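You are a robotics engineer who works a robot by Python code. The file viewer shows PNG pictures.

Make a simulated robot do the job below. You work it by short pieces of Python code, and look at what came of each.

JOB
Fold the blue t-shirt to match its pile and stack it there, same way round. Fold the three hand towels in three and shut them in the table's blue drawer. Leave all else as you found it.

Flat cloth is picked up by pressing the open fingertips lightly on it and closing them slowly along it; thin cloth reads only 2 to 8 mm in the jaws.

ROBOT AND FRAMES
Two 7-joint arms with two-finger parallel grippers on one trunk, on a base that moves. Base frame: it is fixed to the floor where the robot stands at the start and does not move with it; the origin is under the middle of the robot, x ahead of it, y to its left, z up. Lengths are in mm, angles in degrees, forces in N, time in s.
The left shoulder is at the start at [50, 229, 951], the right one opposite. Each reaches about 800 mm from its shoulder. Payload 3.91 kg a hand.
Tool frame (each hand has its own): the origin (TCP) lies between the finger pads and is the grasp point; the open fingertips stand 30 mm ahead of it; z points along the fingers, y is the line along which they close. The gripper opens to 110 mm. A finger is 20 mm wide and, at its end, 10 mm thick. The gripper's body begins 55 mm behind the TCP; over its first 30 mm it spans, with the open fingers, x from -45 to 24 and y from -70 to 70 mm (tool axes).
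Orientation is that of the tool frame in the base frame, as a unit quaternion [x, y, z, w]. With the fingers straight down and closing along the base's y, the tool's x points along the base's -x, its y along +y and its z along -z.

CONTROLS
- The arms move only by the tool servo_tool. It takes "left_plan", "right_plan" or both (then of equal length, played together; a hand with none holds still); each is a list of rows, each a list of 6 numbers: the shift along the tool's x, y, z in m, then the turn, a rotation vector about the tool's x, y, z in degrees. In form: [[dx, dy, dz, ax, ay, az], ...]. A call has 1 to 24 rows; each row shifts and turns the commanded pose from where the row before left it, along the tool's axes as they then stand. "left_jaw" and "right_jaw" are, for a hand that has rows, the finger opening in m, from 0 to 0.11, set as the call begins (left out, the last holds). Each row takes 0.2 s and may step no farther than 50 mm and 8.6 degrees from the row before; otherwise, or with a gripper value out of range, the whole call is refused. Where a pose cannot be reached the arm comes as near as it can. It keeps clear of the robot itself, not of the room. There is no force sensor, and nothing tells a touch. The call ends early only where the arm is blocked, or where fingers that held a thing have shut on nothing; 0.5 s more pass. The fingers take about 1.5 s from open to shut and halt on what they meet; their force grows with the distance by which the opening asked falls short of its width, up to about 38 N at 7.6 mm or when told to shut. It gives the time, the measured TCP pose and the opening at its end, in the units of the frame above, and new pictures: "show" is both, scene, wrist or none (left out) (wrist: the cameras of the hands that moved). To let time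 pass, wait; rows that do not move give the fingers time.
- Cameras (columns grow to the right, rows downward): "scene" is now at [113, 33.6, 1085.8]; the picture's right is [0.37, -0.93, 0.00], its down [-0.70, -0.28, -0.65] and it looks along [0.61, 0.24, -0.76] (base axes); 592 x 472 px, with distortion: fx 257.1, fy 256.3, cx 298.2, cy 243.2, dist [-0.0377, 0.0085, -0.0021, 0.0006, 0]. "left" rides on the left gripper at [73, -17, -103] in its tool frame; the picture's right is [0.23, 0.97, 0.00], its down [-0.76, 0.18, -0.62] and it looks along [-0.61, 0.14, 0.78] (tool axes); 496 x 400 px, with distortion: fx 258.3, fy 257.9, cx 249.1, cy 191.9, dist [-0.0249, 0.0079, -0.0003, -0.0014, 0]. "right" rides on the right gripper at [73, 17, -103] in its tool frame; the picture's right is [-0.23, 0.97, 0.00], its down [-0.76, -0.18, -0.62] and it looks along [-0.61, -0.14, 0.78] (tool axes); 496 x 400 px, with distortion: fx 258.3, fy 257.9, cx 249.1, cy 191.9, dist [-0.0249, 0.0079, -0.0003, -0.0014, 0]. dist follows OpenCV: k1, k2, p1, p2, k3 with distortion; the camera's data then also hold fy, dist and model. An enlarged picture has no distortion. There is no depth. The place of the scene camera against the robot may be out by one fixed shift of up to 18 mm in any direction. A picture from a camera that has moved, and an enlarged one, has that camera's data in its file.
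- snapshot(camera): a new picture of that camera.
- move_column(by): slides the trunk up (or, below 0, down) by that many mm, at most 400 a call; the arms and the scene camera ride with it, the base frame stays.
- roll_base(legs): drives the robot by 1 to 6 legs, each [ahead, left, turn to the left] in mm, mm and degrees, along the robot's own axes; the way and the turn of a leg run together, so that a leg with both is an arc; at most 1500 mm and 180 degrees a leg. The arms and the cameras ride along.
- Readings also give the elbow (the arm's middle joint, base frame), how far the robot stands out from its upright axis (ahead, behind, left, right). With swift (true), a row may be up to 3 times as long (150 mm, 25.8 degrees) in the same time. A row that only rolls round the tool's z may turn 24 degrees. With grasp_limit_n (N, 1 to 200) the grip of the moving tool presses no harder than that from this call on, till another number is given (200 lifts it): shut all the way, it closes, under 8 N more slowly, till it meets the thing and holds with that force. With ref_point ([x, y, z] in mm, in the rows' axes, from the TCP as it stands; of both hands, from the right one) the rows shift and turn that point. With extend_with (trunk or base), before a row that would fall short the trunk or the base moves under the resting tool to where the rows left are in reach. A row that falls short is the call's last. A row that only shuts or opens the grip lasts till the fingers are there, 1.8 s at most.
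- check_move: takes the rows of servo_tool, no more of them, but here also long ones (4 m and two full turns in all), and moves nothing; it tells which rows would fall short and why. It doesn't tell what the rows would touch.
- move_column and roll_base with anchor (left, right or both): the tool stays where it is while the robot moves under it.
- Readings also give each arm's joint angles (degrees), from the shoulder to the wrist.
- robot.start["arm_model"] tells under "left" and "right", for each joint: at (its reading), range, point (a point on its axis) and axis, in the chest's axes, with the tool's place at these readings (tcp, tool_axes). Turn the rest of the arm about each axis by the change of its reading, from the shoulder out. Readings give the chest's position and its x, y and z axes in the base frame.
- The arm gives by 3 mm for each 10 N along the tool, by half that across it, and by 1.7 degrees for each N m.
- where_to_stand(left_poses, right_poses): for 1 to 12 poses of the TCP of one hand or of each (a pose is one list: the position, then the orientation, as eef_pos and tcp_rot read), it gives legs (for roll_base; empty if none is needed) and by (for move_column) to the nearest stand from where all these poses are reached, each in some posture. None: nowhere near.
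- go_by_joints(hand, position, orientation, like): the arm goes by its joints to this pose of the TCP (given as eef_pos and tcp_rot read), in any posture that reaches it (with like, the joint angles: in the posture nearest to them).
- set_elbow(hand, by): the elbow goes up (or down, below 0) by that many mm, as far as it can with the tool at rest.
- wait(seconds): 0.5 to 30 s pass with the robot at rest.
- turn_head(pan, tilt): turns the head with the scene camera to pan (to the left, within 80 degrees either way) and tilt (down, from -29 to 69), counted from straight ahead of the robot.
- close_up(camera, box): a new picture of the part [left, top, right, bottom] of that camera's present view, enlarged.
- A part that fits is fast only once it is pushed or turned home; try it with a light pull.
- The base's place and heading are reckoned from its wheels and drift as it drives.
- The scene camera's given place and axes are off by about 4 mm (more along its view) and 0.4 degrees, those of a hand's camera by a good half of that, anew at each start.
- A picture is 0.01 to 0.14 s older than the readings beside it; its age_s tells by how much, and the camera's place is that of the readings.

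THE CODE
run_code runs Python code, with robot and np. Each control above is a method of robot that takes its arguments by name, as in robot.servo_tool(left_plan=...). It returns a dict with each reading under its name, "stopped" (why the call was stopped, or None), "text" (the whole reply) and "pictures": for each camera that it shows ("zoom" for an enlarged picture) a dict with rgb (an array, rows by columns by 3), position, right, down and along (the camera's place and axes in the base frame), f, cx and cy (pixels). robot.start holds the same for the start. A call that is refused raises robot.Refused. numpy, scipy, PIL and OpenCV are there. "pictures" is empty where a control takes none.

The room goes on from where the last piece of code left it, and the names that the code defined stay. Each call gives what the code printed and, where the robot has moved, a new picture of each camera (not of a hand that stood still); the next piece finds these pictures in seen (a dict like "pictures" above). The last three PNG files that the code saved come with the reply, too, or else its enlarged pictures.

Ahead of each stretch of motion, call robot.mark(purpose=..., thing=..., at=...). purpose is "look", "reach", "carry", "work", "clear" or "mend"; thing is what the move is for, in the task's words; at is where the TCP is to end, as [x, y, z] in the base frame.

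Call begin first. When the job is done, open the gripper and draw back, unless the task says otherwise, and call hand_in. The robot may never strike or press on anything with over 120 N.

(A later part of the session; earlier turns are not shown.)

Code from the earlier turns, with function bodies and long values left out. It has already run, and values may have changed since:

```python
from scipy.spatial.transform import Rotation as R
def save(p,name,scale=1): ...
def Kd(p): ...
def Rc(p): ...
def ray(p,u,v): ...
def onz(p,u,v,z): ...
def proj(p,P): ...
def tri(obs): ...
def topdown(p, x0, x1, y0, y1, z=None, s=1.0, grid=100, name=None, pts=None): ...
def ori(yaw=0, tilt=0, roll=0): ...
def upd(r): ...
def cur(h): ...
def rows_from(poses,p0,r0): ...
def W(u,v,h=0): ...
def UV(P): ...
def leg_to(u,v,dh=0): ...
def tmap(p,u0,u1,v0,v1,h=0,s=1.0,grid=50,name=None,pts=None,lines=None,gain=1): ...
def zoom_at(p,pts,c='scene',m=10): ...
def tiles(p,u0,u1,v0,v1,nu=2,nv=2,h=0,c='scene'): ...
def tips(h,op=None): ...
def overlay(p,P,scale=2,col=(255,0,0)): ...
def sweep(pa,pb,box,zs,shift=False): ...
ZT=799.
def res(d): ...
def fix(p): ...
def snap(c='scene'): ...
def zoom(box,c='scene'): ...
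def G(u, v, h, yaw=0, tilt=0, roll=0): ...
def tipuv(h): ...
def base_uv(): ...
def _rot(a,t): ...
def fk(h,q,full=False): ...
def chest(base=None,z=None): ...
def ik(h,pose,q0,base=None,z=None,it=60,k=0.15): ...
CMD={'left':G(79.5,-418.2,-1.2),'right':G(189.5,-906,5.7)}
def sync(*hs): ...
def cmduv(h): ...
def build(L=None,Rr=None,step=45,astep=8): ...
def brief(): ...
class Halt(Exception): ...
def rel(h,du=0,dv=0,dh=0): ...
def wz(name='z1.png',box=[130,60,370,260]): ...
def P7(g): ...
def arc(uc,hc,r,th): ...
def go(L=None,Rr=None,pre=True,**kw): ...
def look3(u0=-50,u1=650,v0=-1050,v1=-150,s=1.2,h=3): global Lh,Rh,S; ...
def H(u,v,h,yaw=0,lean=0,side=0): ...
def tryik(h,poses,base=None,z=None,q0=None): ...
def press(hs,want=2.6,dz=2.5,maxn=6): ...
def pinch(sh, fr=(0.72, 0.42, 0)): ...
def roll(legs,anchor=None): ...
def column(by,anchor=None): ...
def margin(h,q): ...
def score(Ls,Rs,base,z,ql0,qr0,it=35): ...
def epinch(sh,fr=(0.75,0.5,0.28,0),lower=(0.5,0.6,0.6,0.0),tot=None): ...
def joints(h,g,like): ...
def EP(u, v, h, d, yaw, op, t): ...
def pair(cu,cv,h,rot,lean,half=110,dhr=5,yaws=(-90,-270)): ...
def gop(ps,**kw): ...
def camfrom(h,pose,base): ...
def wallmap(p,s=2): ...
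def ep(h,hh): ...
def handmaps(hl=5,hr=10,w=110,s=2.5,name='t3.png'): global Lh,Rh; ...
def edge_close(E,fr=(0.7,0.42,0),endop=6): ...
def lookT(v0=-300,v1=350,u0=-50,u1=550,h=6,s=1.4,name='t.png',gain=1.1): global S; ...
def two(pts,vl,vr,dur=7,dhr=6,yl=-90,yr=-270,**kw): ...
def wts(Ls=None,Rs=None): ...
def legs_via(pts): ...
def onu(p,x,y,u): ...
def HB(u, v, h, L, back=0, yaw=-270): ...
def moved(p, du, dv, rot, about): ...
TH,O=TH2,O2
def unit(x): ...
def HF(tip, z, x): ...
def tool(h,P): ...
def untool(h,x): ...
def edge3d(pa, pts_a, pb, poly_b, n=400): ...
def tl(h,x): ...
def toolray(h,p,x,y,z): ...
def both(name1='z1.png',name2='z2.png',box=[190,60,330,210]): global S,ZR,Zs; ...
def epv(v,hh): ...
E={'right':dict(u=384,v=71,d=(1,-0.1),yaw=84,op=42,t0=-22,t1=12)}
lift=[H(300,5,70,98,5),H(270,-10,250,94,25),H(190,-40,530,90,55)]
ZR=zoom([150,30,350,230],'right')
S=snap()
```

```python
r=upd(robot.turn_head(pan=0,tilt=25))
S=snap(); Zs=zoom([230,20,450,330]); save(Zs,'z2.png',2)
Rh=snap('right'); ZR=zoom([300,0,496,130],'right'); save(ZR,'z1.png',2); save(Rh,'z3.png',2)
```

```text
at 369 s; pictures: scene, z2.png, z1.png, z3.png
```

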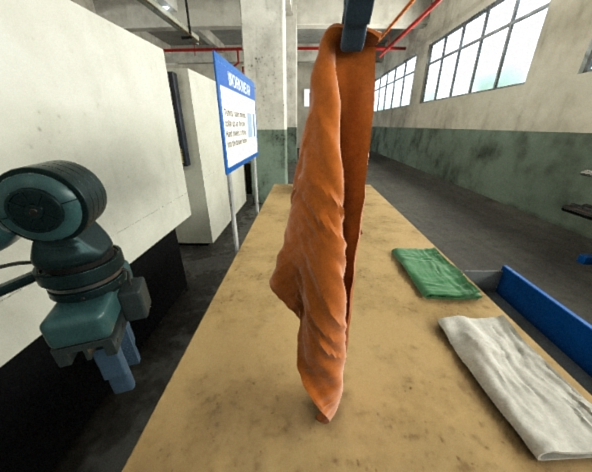

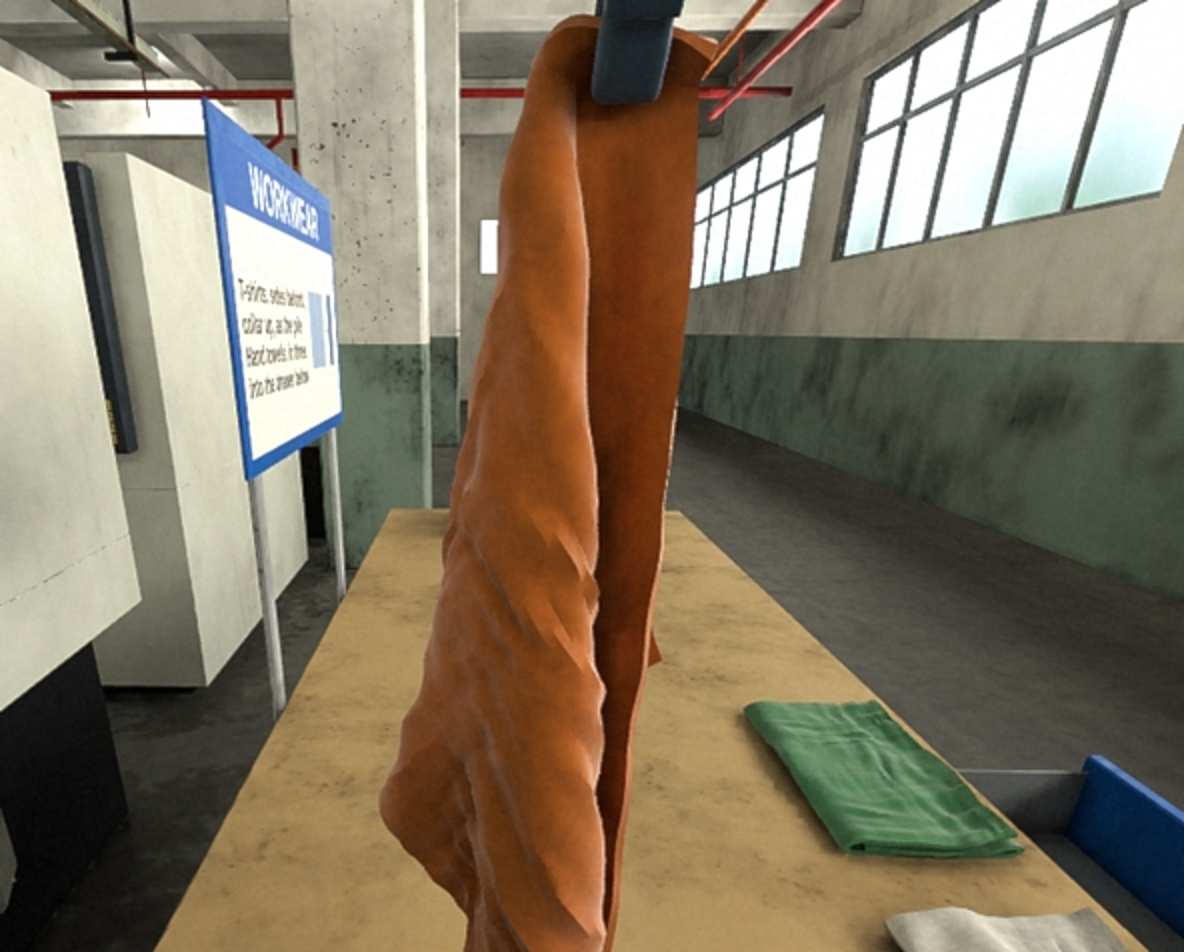

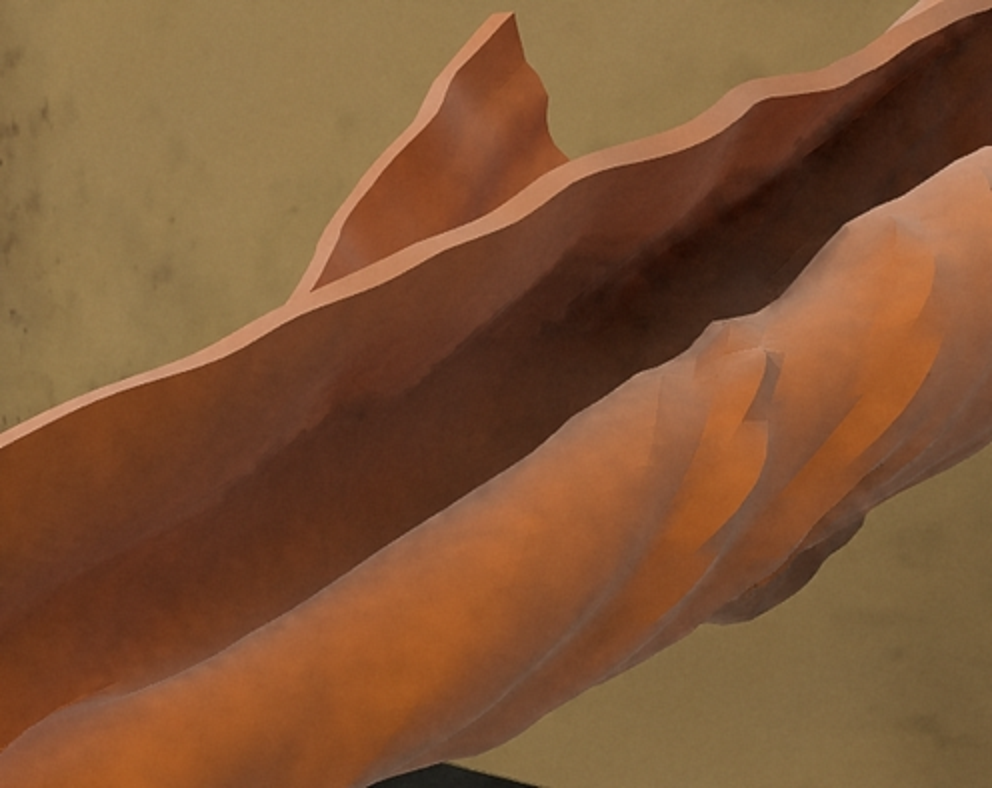

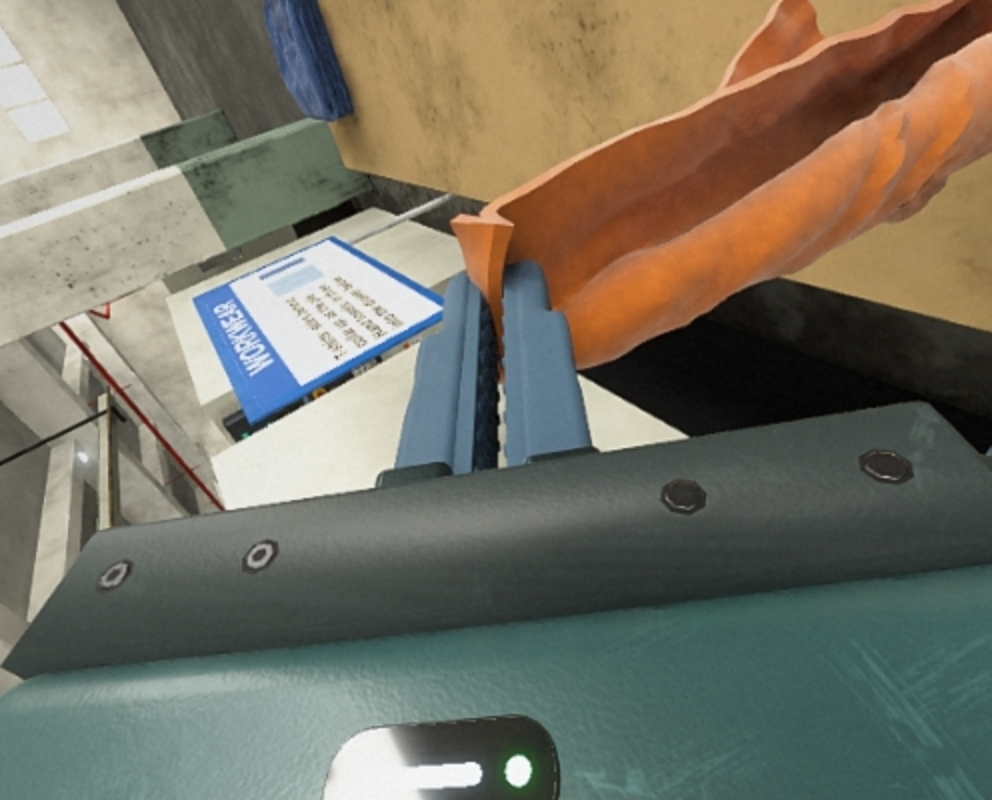

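```python
X,e=tri([(Zs,662/2,661/2),(ZR,510/2,14/2)]); print('C1',UV(X),e)
print('cam',UV(ZR['position']),UV(Zs['position']))
c=UV(X); g=tipuv('right')
for x,y in [(505,18),(445,85),(420,120),(330,235),(300,295),(530,62),(548,100),(548,135),(568,158)]:
    print((x,y),[UV(onz(ZR,x/2,y/2,ZT+h)).round()[:2].tolist() for h in (230,260,290,320,350)])
Zs2=zoom([330,190,400,270]); save(Zs2,'z2.png',1.5)
```

```text
C1 [241.1 -82.3 300.9] [1.3, 1.3]
cam [  70.1 -112.4  591.4] [-113.9    5.6  450.7]
(505, 18) [[285.0, -73.0], [267.0, -76.0], [249.0, -79.0], [231.0, -83.0], [214.0, -86.0]]
(445, 85) [[298.0, -61.0], [279.0, -66.0], [260.0, -70.0], [242.0, -74.0], [223.0, -78.0]]
(420, 120) [[304.0, -55.0], [285.0, -59.0], [265.0, -64.0], [246.0, -69.0], [227.0, -74.0]]
(330, 235) [[329.0, -30.0], [307.0, -37.0], [286.0, -43.0], [264.0, -50.0], [243.0, -57.0]]
(300, 295) [[338.0, -15.0], [316.0, -23.0], [293.0, -31.0], [271.0, -39.0], [249.0, -47.0]]
(530, 62) [[278.0, -64.0], [260.0, -68.0], [243.0, -72.0], [226.0, -76.0], [209.0, -80.0]]
(548, 100) [[272.0, -56.0], [255.0, -60.0], [239.0, -65.0], [222.0, -70.0], [205.0, -74.0]]
(548, 135) [[271.0, -49.0], [254.0, -54.0], [238.0, -59.0], [221.0, -64.0], [204.0, -70.0]]
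(568, 158) [[266.0, -43.0], [249.0, -49.0], [233.0, -55.0], [217.0, -61.0], [201.0, -66.0]]
at 369 s; pictures: z2.png
```

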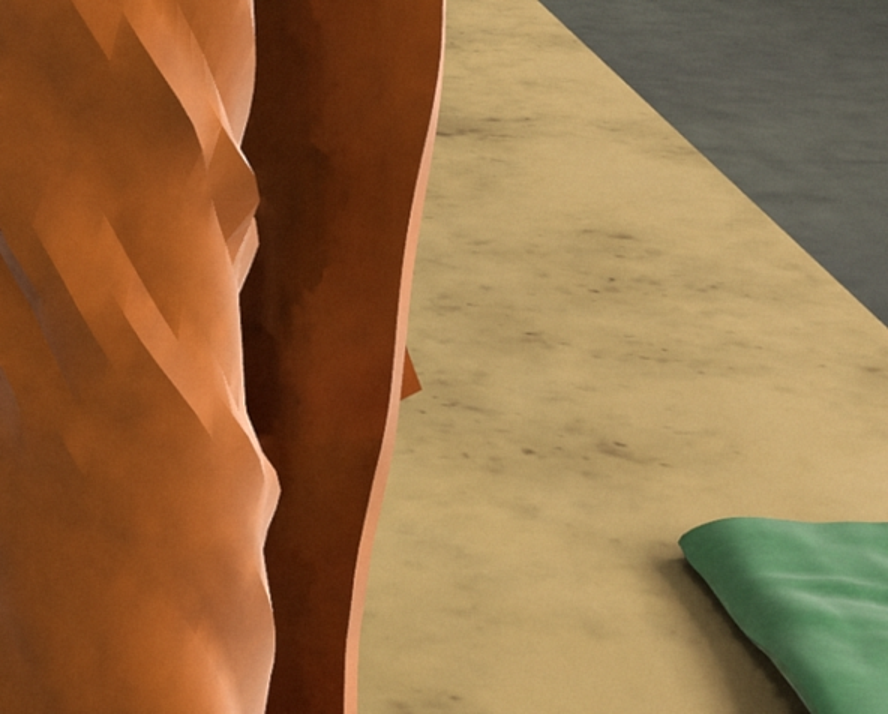

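```python
def HD(u,v,h,yaw,lean,ld):
    # lean the fingertips toward direction ld (0 = +u, 90 = +v)
    ax=np.array([np.sin(np.radians(ld)),-np.cos(np.radians(ld)),0])
    q=R.from_euler('z',TH,degrees=True)*R.from_rotvec(ax*lean,degrees=True)*R.from_euler('z',yaw,degrees=True)*R.from_quat([0,1,0,0])
    return (W(u,v,h)-q.apply([0,0,30]),q)
print(np.degrees((HD(0,0,0,90,55,0)[1].inv()*H(0,0,0,90,55)[1]).magnitude()))
for hh,ln,ld in ((470,20,60),(500,30,70),(450,10,60)):
    path=[HD(180,-45,(530+hh)/2,140,(55+ln)/2,ld/2),HD(165,-50,hh,190,ln,ld),HD(160,-50,hh,235,ln,ld)]
    print(hh,ln,ld); go(Rr=path,check=True); tryik('right',path)
```

```text
0.0
470 20 60
20 rows; every row is in reach
right [180. -45. 500.] [137.  27. -75.  83. 108. -97. -72.] err 0.0 0.0 elb [ 241.5 -354.1  210.2]
right [165. -50. 470.] [ 133.   23.  -76.   71.  122. -108. -125.] err 0.0 0.0 elb [ 261.9 -332.1  202.4]
right [160. -50. 470.] [ 128.   22.  -68.   72.  117. -112. -166.] err 0.0 0.0 elb [ 276.5 -327.9  188.3]
500 30 70
19 rows; every row is in reach
right [180. -45. 515.] [135.  29. -71.  85. 106. -94. -71.] err 0.0 0.0 elb [ 244.1 -364.8  201. ]
right [165. -50. 500.] [ 129.   25.  -68.   69.  122. -105. -123.] err 0.0 0.0 elb [ 268.1 -344.4  188.8]
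right [160. -50. 500.] [ 125.   24.  -59.   70.  116. -109. -165.] err 0.0 0.0 elb [ 282.3 -337.5  175.5]
450 10 60
20 rows; every row is in reach
right [180. -45. 490.] [137.  25. -78.  80. 111. -99. -74.] err 0.0 0.0 elb [ 242.9 -344.8  214.2]
right [165. -50. 450.] [ 135.   18.  -83.   66.  125. -113. -127.] err 0.0 0.0 elb [ 262.4 -307.4  212.7]
right [160. -50. 450.] [ 133.   18.  -80.   68.  123. -114. -170.] err 1.1 0.3 elb [ 268.  -308.5  206.6]
at 369 s; pictures: scene
```

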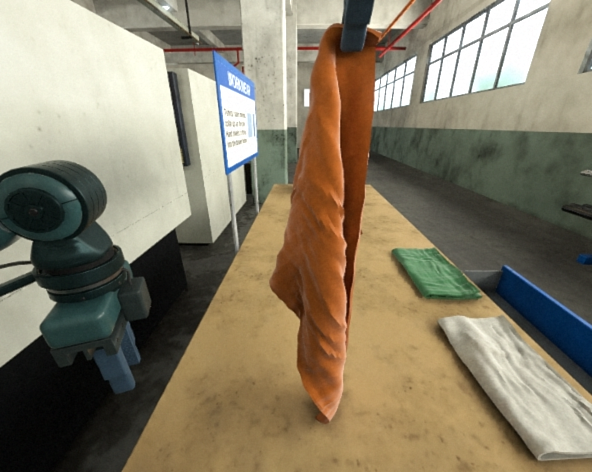

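```python
robot.mark(purpose='reach',thing="the second corner of the orange hand towel",at=[float(x) for x in W(150,30,280)])
Rp=[HD(180,-45,515,140,42,35),HD(165,-50,502,190,30,70),HD(160,-50,500,228,30,70)]
Lp=[H(125,205,240,-80,0,-16),H(160,190,305,-88,0,-33),H(190,175,355,-95,0,-48)]
go(L=Lp,Rr=Rp,check=True); tryik('left',Lp)
go(L=Lp,Rr=Rp,lj=45)
r=upd(robot.wait(seconds=1.0))
S=snap(); save(S,'s.png',2); Lh=snap('left'); save(Lh,'z1.png',2)
```

```text
19 rows; every row is in reach
left [125. 205. 240.] [111.  58. -83. 112. 119. -95. -21.] err 0.0 0.0 elb [218.1 481.4  67.3]
left [160. 190. 305.] [105.  56. -71.  99. 127. -94. -35.] err 0.0 0.0 elb [231.1 475.   56.4]
left [190. 175. 355.] [ 96.  51. -56.  89. 129. -93. -42.] err 0.0 0.0 elb [257.3 458.1  32.1]
left tip [189.6 174.8 353.9] cmd [190. 175. 355.] dang 0.3 open 44.9 q [99, 52, -61, 88, 132, -91, -45]
right tip [159.9 -49.5 499.4] cmd [160. -50. 500.] dang 0.5 open 4.2 q [126, 24, -62, 70, 118, -108, -159]
t 373.5 base [-249.9    5.9] 1.4 chest z 1081.2 stopped None
at 376 s; pictures: scene, right, left, s.png, z1.png
```

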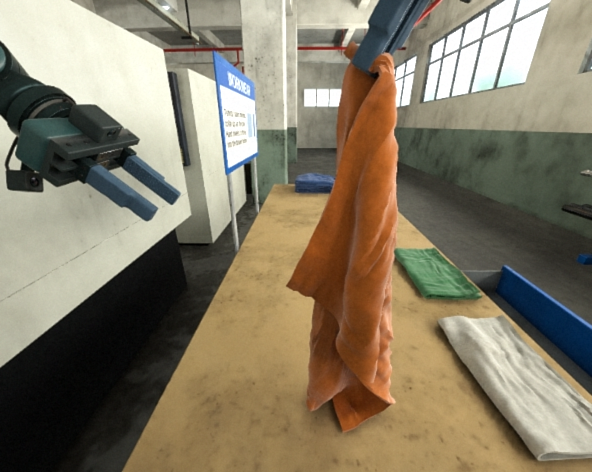

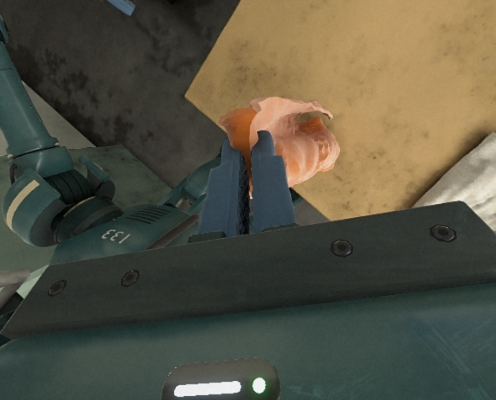

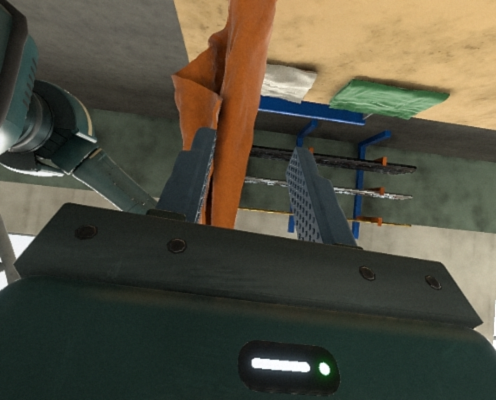

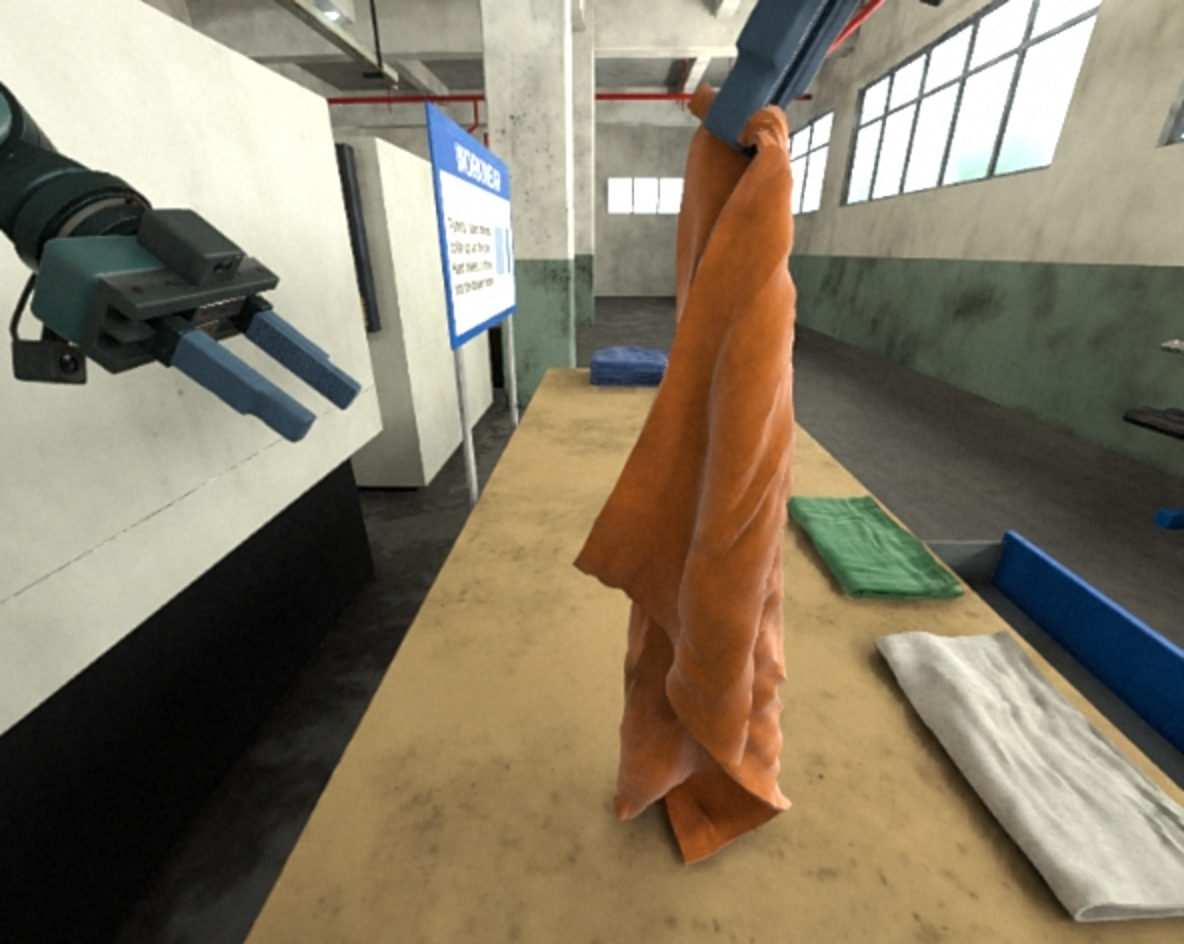

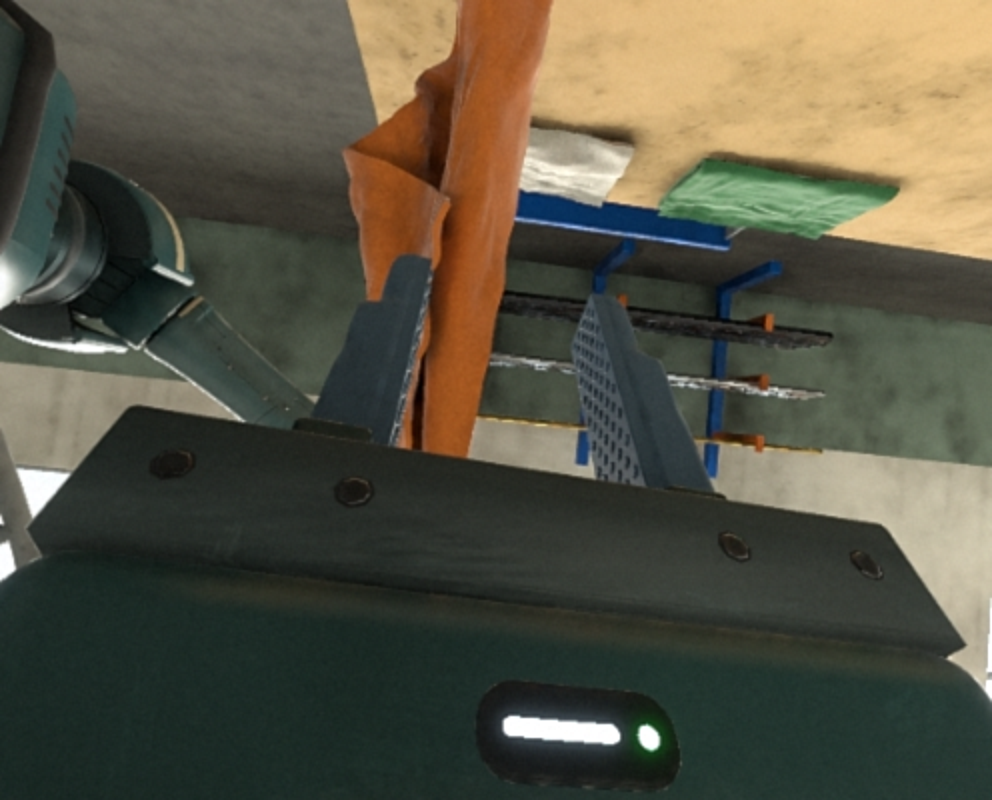

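```python
Zs=zoom([270,200,390,340]); ZL=zoom([150,30,290,190],'left'); save(Zs,'z2.png',2); save(ZL,'z1.png',2)
```

```text
at 377 s; pictures: z2.png, z1.png
```

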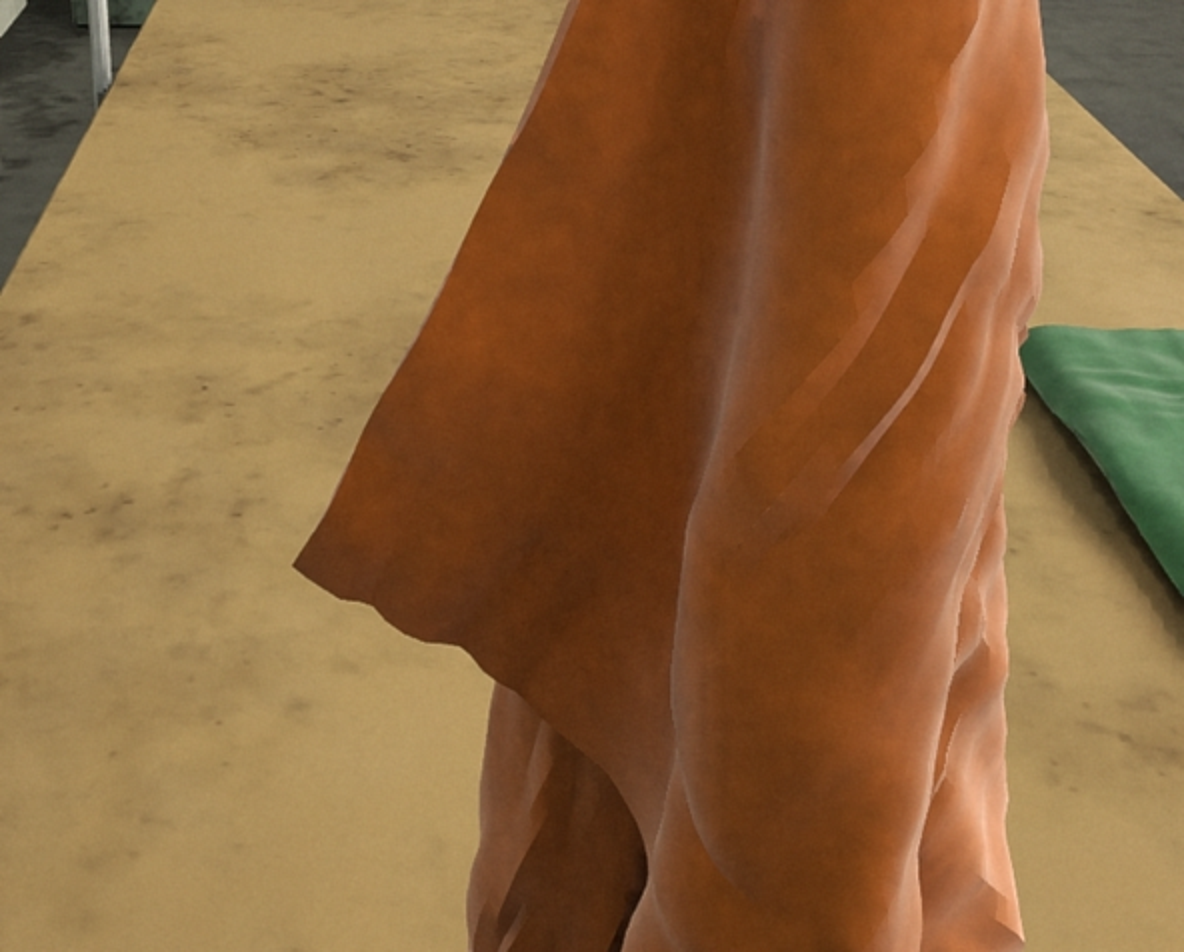

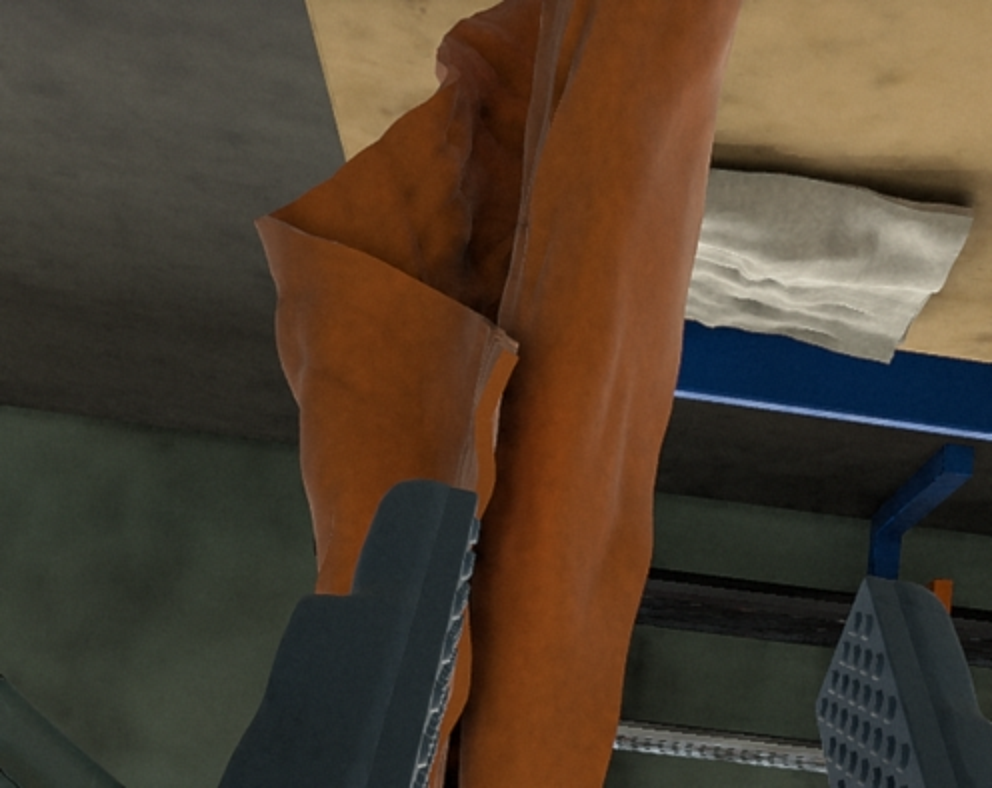

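```python
X,e=tri([(Zs,293/2,566/2),(ZL,512/2,347/2)]); print('C1',UV(X),e); c1=UV(X)
Es=edge3d(Zs,[(x/2,y/2) for x,y in [(328,512),(375,412),(420,338),(470,240),(515,150)]],ZL,[(x/2,y/2) for x,y in [(512,347),(490,400),(485,480),(470,560),(462,680),(450,760)]],n=150)
El=edge3d(Zs,[(x/2,y/2) for x,y in [(345,598),(420,640),(465,648),(520,695),(600,765),(650,850)]],ZL,[(x/2,y/2) for x,y in [(512,347),(495,325),(430,288),(350,248),(262,218)]],n=150)
print('left tips in scene',(proj(S,tips('left'))*2).round().tolist())
```

```text
C1 [163.7  28.8 264.2] [1.0, 1.0]
(164.0, 256.0) [160.3  22.1 277.6] [0.0, 0.0] [245. 203.]
(187.5, 206.0) [160.3  13.4 298.9] [0.0, 0.0] [240. 251.]
(210.0, 169.0) [159.    5.4 314.5] [0.2, 0.2] [235. 285.]
(235.0, 120.0) [159.4  -3.  333.5] [0.0, 0.0] [232. 326.]
(257.5, 75.0) [159.1 -10.2 350.1] [0.0, 0.0] [228. 359.]
(172.5, 299.0) [160.8  19.1 258. ] [0.0, 0.0] [251. 166.]
(210.0, 320.0) [158.4   4.6 250.3] [0.0, 0.0] [248. 163.]
(232.5, 324.0) [159.2  -4.  248. ] [0.0, 0.0] [250. 166.]
(260.0, 347.5) [154.5 -14.7 240.7] [0.0, 0.0] [243. 160.]
(300.0, 382.5) [146.1 -29.8 231.2] [0.0, 0.0] [231. 153.]
(325.0, 425.0) [133.2 -38.3 222.5] [0.1, 0.1] [211. 142.]
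left tips in scene [[328.0, 422.0], [314.0, 445.0], [304.0, 452.0], [319.0, 429.0], [365.0, 397.0], [351.0, 418.0], [358.0, 413.0], [372.0, 392.0]]
at 377 s; pictures: none, as the robot has not moved
```

```python
Eb=edge3d(Zs,[(x/2,y/2) for x,y in [(495,695),(485,770),(470,880)]],ZL,[(x/2,y/2) for x,y in [(495,420),(505,310),(522,220),(535,110),(552,0)]],n=150)
sv=unit([-0.03,-0.42,0.9]); lv=unit([-0.05,-0.88,-0.45]); lv=unit(lv-sv*(lv@sv))
c1[0]=161
pre=HF(c1+25*sv-30*lv,lv,-sv); gr=HF(c1+25*sv+28*lv,lv,-sv)
go(L=[pre,gr],check=True); tryik('left',[pre,gr])
go(L=[pre],lj=34)
S=snap(); Zs=zoom([230,200,390,340]); ZL=zoom([170,40,330,220],'left'); save(Zs,'z2.png',2); save(ZL,'z1.png',2)
print('left tips in scene',(proj(Zs,tips('left'))*2).round().tolist())
```

```text
(247.5, 347.5) [159.5 -10.2 236.6] [0.0, 0.0] [253. 150.]
(242.5, 385.0) [161.   -8.8 216.8] [0.0, 0.0] [260. 114.]
(235.0, 440.0) [161.4  -6.4 187.2] [0.0, 0.0] [267.  59.]
6 rows; every row is in reach
left [161.8  45.4 299.6] [ 70.  41. -42. 107. 119. -71. -31.] err 0.0 0.0 elb [283.8 422.1 -67.5]
left [158.8  -7.1 275. ] [ 66.  32. -42. 109. 108. -69. -26.] err 0.0 0.0 elb [302.7 382.9 -94.6]
left tip [161.4  45.5 298.3] cmd [161.8  45.4 299.6] dang 0.2 open 34.0 q [85, 49, -63, 106, 133, -61, -41]
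right tip [159.8 -49.6 499.7] cmd [160. -50. 500.] dang 0.3 open 4.2 q [126, 24, -62, 70, 118, -108, -159]
t 378.9 base [-249.9    5.9] 1.4 chest z 1081.1 stopped None
left tips in scene [[339.0, 412.0], [296.0, 500.0], [284.0, 531.0], [328.0, 442.0], [372.0, 324.0], [331.0, 406.0], [341.0, 382.0], [380.0, 301.0]]
at 379 s; pictures: scene, left, z2.png, z1.png
```

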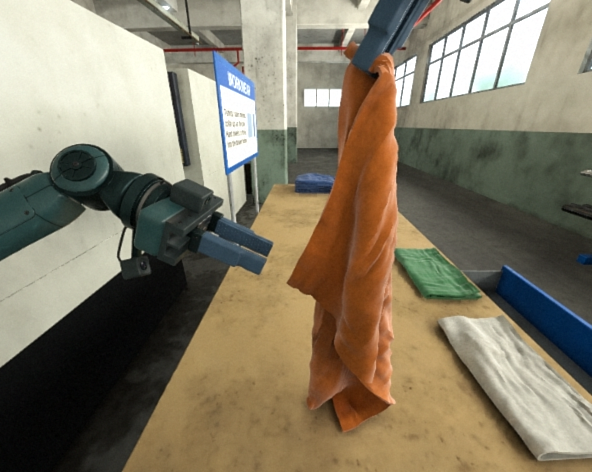

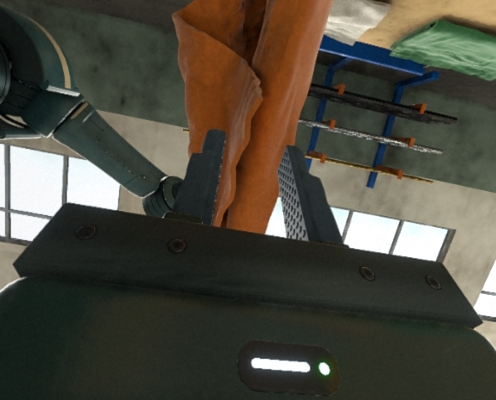

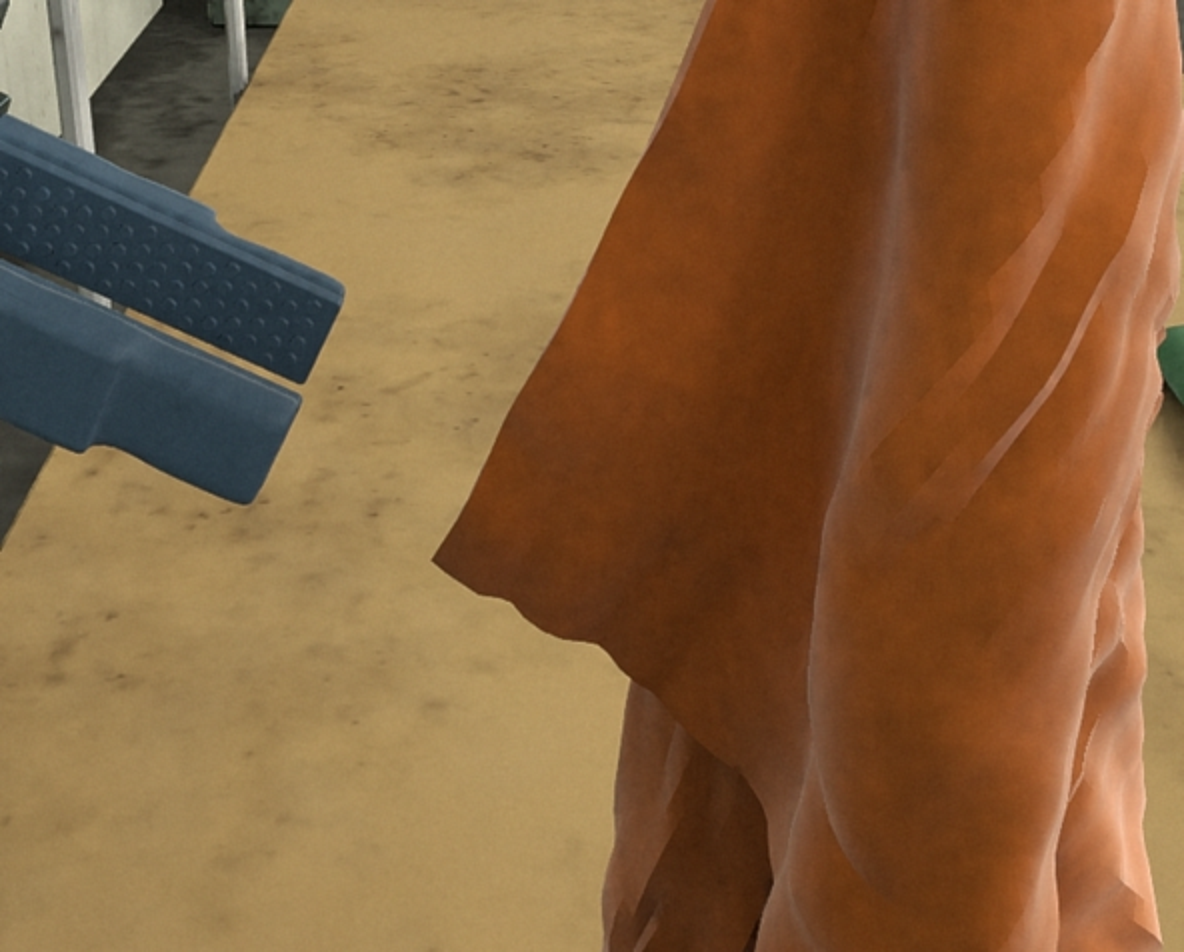

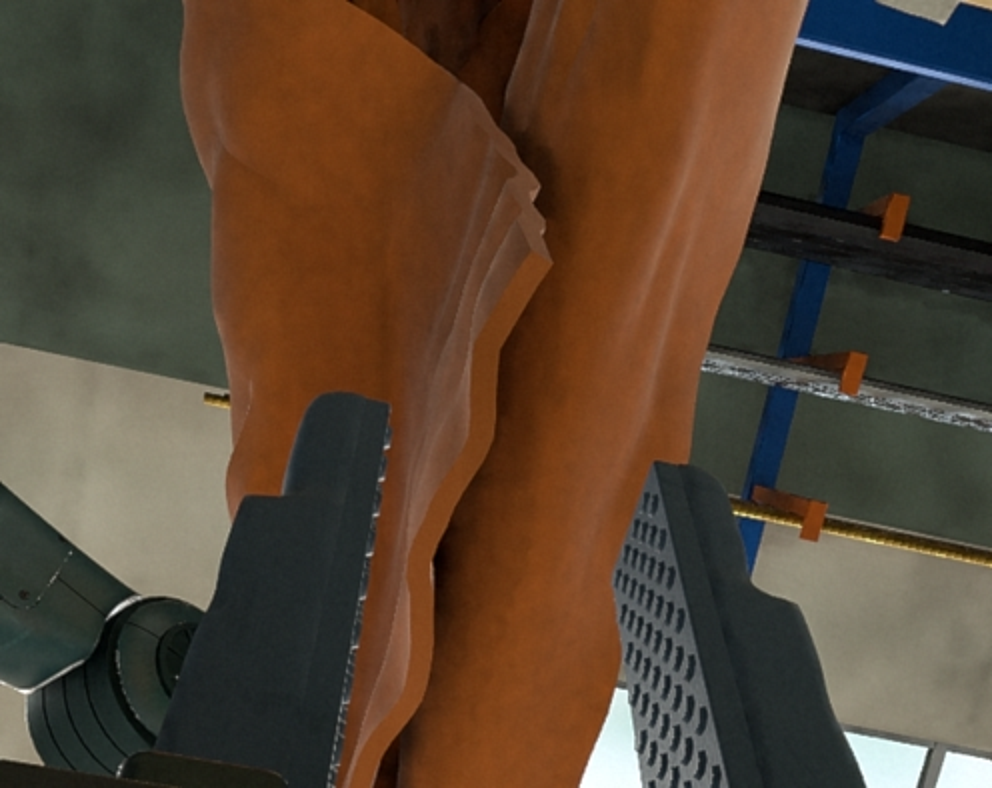

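```python
X,e=tri([(Zs,(432+34)/2,(560+20)/2),(ZL,540/2,258/2)]); print('C1',UV(X),e,tool('left',X))
Es=edge3d(Zs,[((x+34)/2,(y+20)/2) for x,y in [(470,500),(495,445),(530,380)]],ZL,[(x/2,y/2) for x,y in [(540,258),(488,345),(482,440),(425,550),(420,690)]],n=150)
print([tool('left',x).round(1) for x in Es])
El=edge3d(Zs,[((x+34)/2,(y+20)/2) for x,y in [(478,593),(545,632),(598,645)]],ZL,[(x/2,y/2) for x,y in [(540,258),(532,215),(530,185),(490,120),(460,80)]],n=150)
print([tool('left',x).round(1) for x in El])
```

```text
C1 [162.3  21.8 263.5] [2.2, 2.2] [21.5  2.1 66.2]
(252.0, 260.0) [159.5  14.6 276.3] [0.0, 0.0] [248. 165.]
(264.5, 232.5) [160.  10. 288.] [0.0, 0.0] [242. 203.]
(282.0, 200.0) [158.3   3.8 302.5] [0.0, 0.0] [228. 244.]
[array([ 6.8, -0.1, 67.4]), array([-5.7,  0.7, 66.5]), array([-21.6,  -0.5,  66.1])]
(256.0, 306.5) [160.4  13.2 254.8] [0.0, 0.0] [265.  95.]
(289.5, 326.0) [157.3   0.2 248.4] [0.1, 0.1] [257.  80.]
(316.0, 332.5) [156.8 -10.  245.7] [0.0, 0.0] [256.  77.]
[array([25.7,  0.8, 77.8]), array([25.9, -1.6, 92.4]), array([ 24. ,  -1.4, 102.8])]
at 379 s; pictures: none, as the robot has not moved
```

```python
go(L=[tl('left',[-4,-1,35]),tl('left',[-4,-1.5,60])],step=[35,14])
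S=snap(); Zs=zoom([250,220,370,340]); ZL=zoom([170,40,330,220],'left'); save(Zs,'z2.png',2); save(ZL,'z1.png',2)
```

```text
left tip [156.4 -10.5 277.8] cmd [157.1 -10.5 277.8] dang 0.2 open 34.0 q [86, 43, -68, 108, 127, -53, -36]
right tip [159.7 -49.6 499.9] cmd [160. -50. 500.] dang 0.3 open 4.2 q [126, 23, -62, 69, 118, -108, -159]
t 380.2 base [-249.9    5.9] 1.4 chest z 1079.4 stopped None
at 381 s; pictures: scene, left, z2.png, z1.png
```

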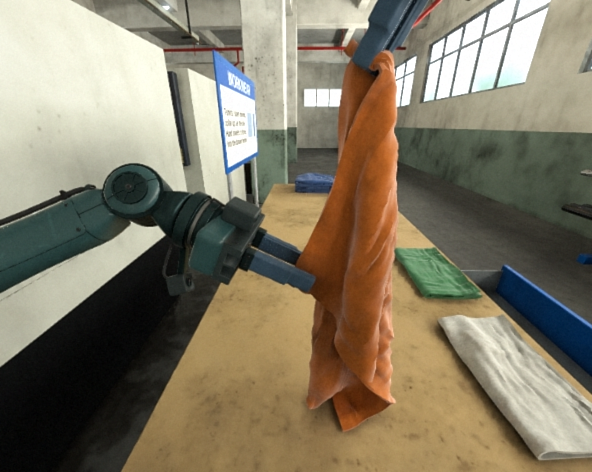

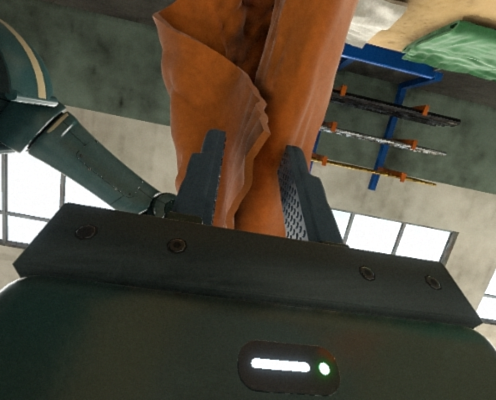

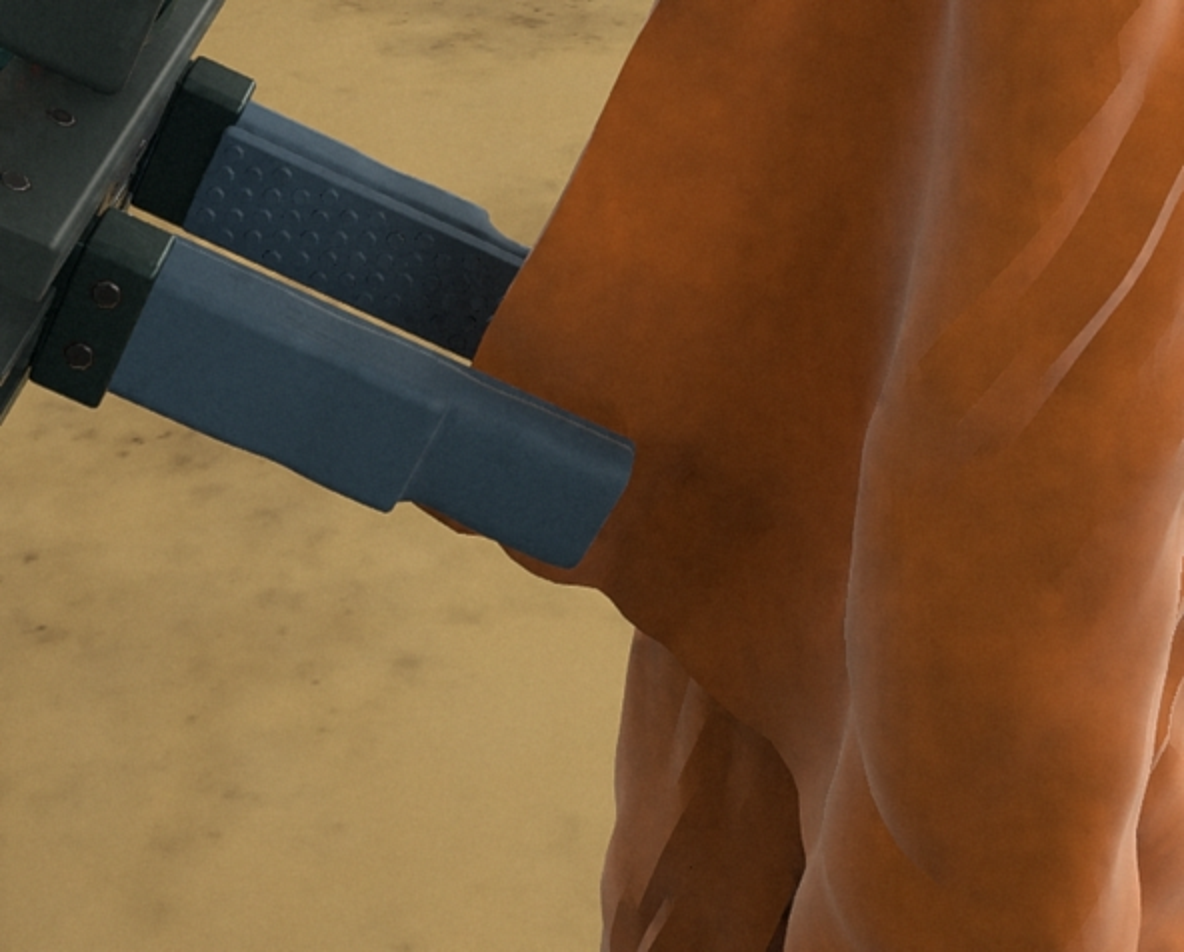

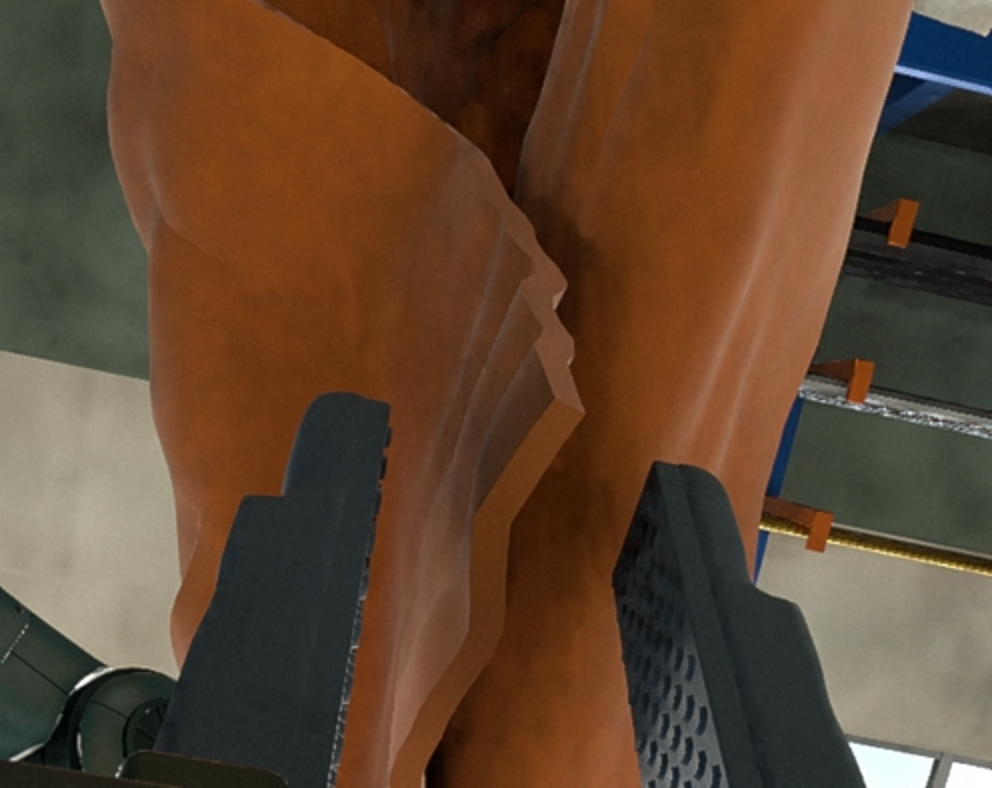

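```python
go(L=[CMD['left']],lj=0,pre=False)
robot.mark(purpose='carry',thing="the orange hand towel",at=[float(x) for x in H(250,115,515,-90,48)[0]])
q0=CMD['left'][1]; q1=H(0,0,0,-90,48)[1]
def sl(q0,q1,f): return q0*R.from_rotvec((q0.inv()*q1).as_rotvec()*f)
def TP(tip,q): return (W(*tip)-q.apply([0,0,30]),q)
Lp=[TP((162,18,288),sl(q0,q1,0.12)),TP((182,62,332),sl(q0,q1,0.38)),TP((215,100,418),sl(q0,q1,0.7)),TP((250,115,515),q1)]
Rp=[HD(165,-58,502,212,32,62),HD(185,-78,506,176,36,42),HD(220,-100,510,133,42,20),HD(257,-116,512,90,48,0)]
print([round(np.linalg.norm(l[0]+l[1].apply([0,0,30])-r[0]-r[1].apply([0,0,30]))) for l,r in zip(Lp,Rp)])
go(L=Lp,Rr=Rp)
r=upd(robot.wait(seconds=0.5))
S=snap(); save(S,'s.png',2)
```

```text
left tip [156.8 -10.2 277.3] cmd [157.1 -10.5 277.8] dang 0.2 open 2.9 q [86, 43, -68, 108, 127, -53, -36]
right tip [159.8 -49.6 499.7] cmd [160. -50. 500.] dang 0.3 open 4.2 q [126, 23, -62, 69, 118, -108, -159]
t 381.8 base [-249.9    5.9] 1.4 chest z 1079.4 stopped None
[227, 223, 220, 231]
left tip [249.9 114.9 514.8] cmd [250. 115. 515.] dang 0.3 open 2.9 q [137, 24, -81, 80, 88, -97, -36]
right tip [ 256.4 -115.3  511.9] cmd [ 257. -116.  512.] dang 0.4 open 4.2 q [139, 28, -85, 82, 89, -96, -35]
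t 386.5 base [-249.9    5.9] 1.4 chest z 1080.8 stopped None
at 388 s; pictures: scene, right, left, s.png
```

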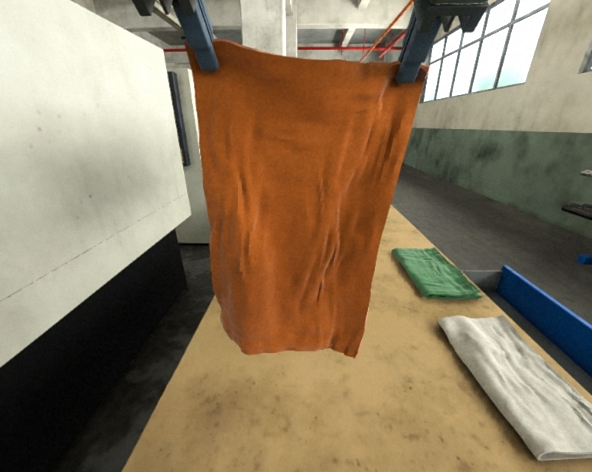

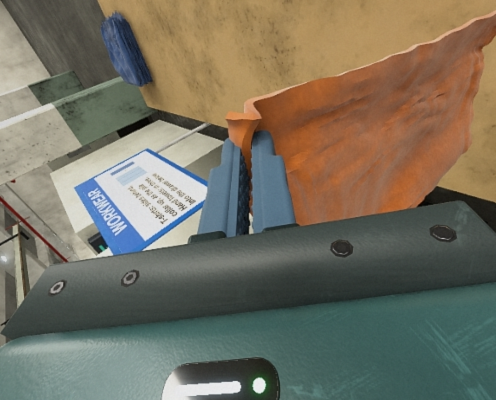

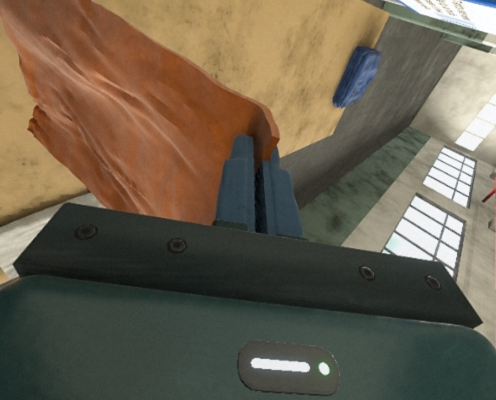

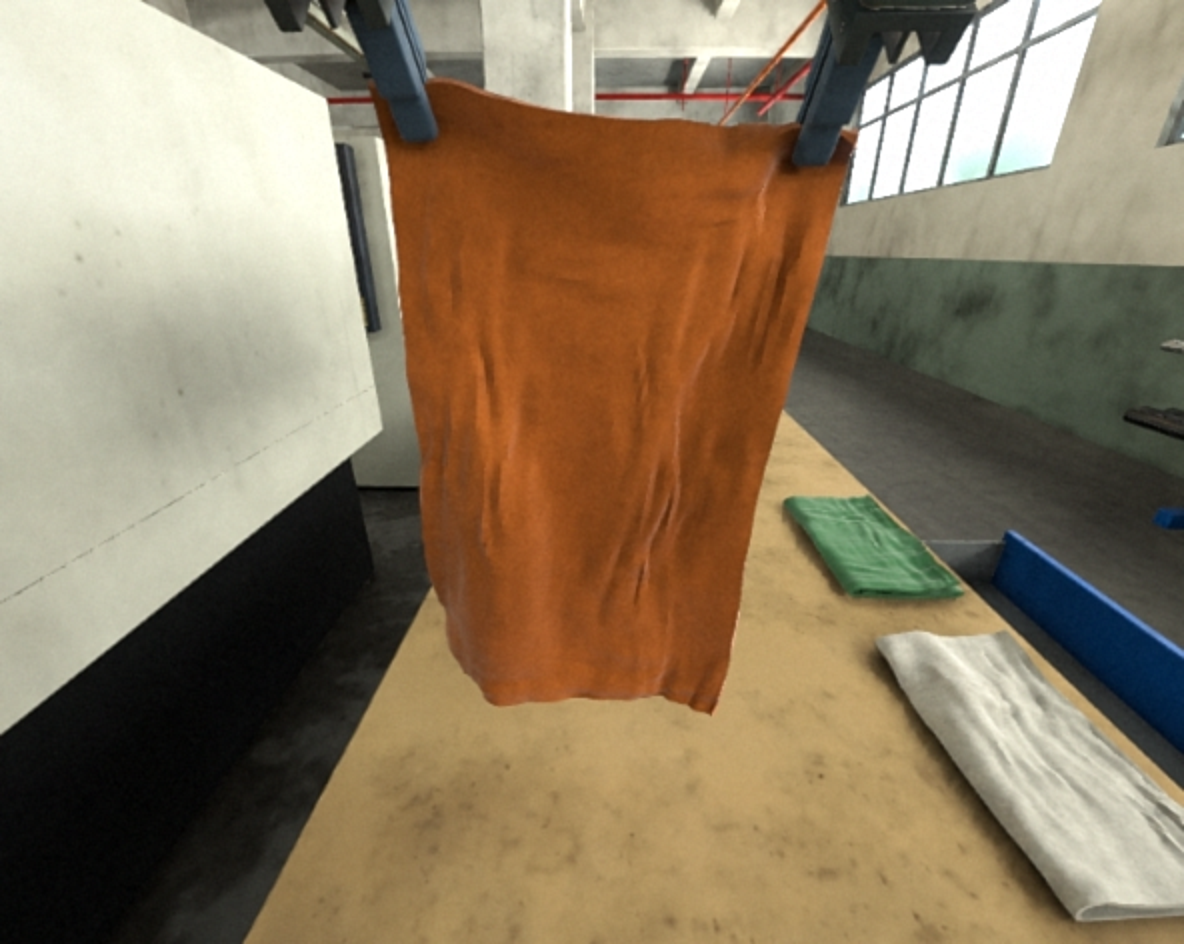

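```python
Zs=zoom([200,250,400,380]); save(Zs,'z2.png',2)
ZL=zoom([0,0,200,200],'left'); ZR=zoom([330,0,496,210],'right'); save(np.hstack([ZL['rgb'],ZR['rgb']]),'z1.png',1.3)
```

```text
at 390 s; pictures: z2.png, z1.png
```

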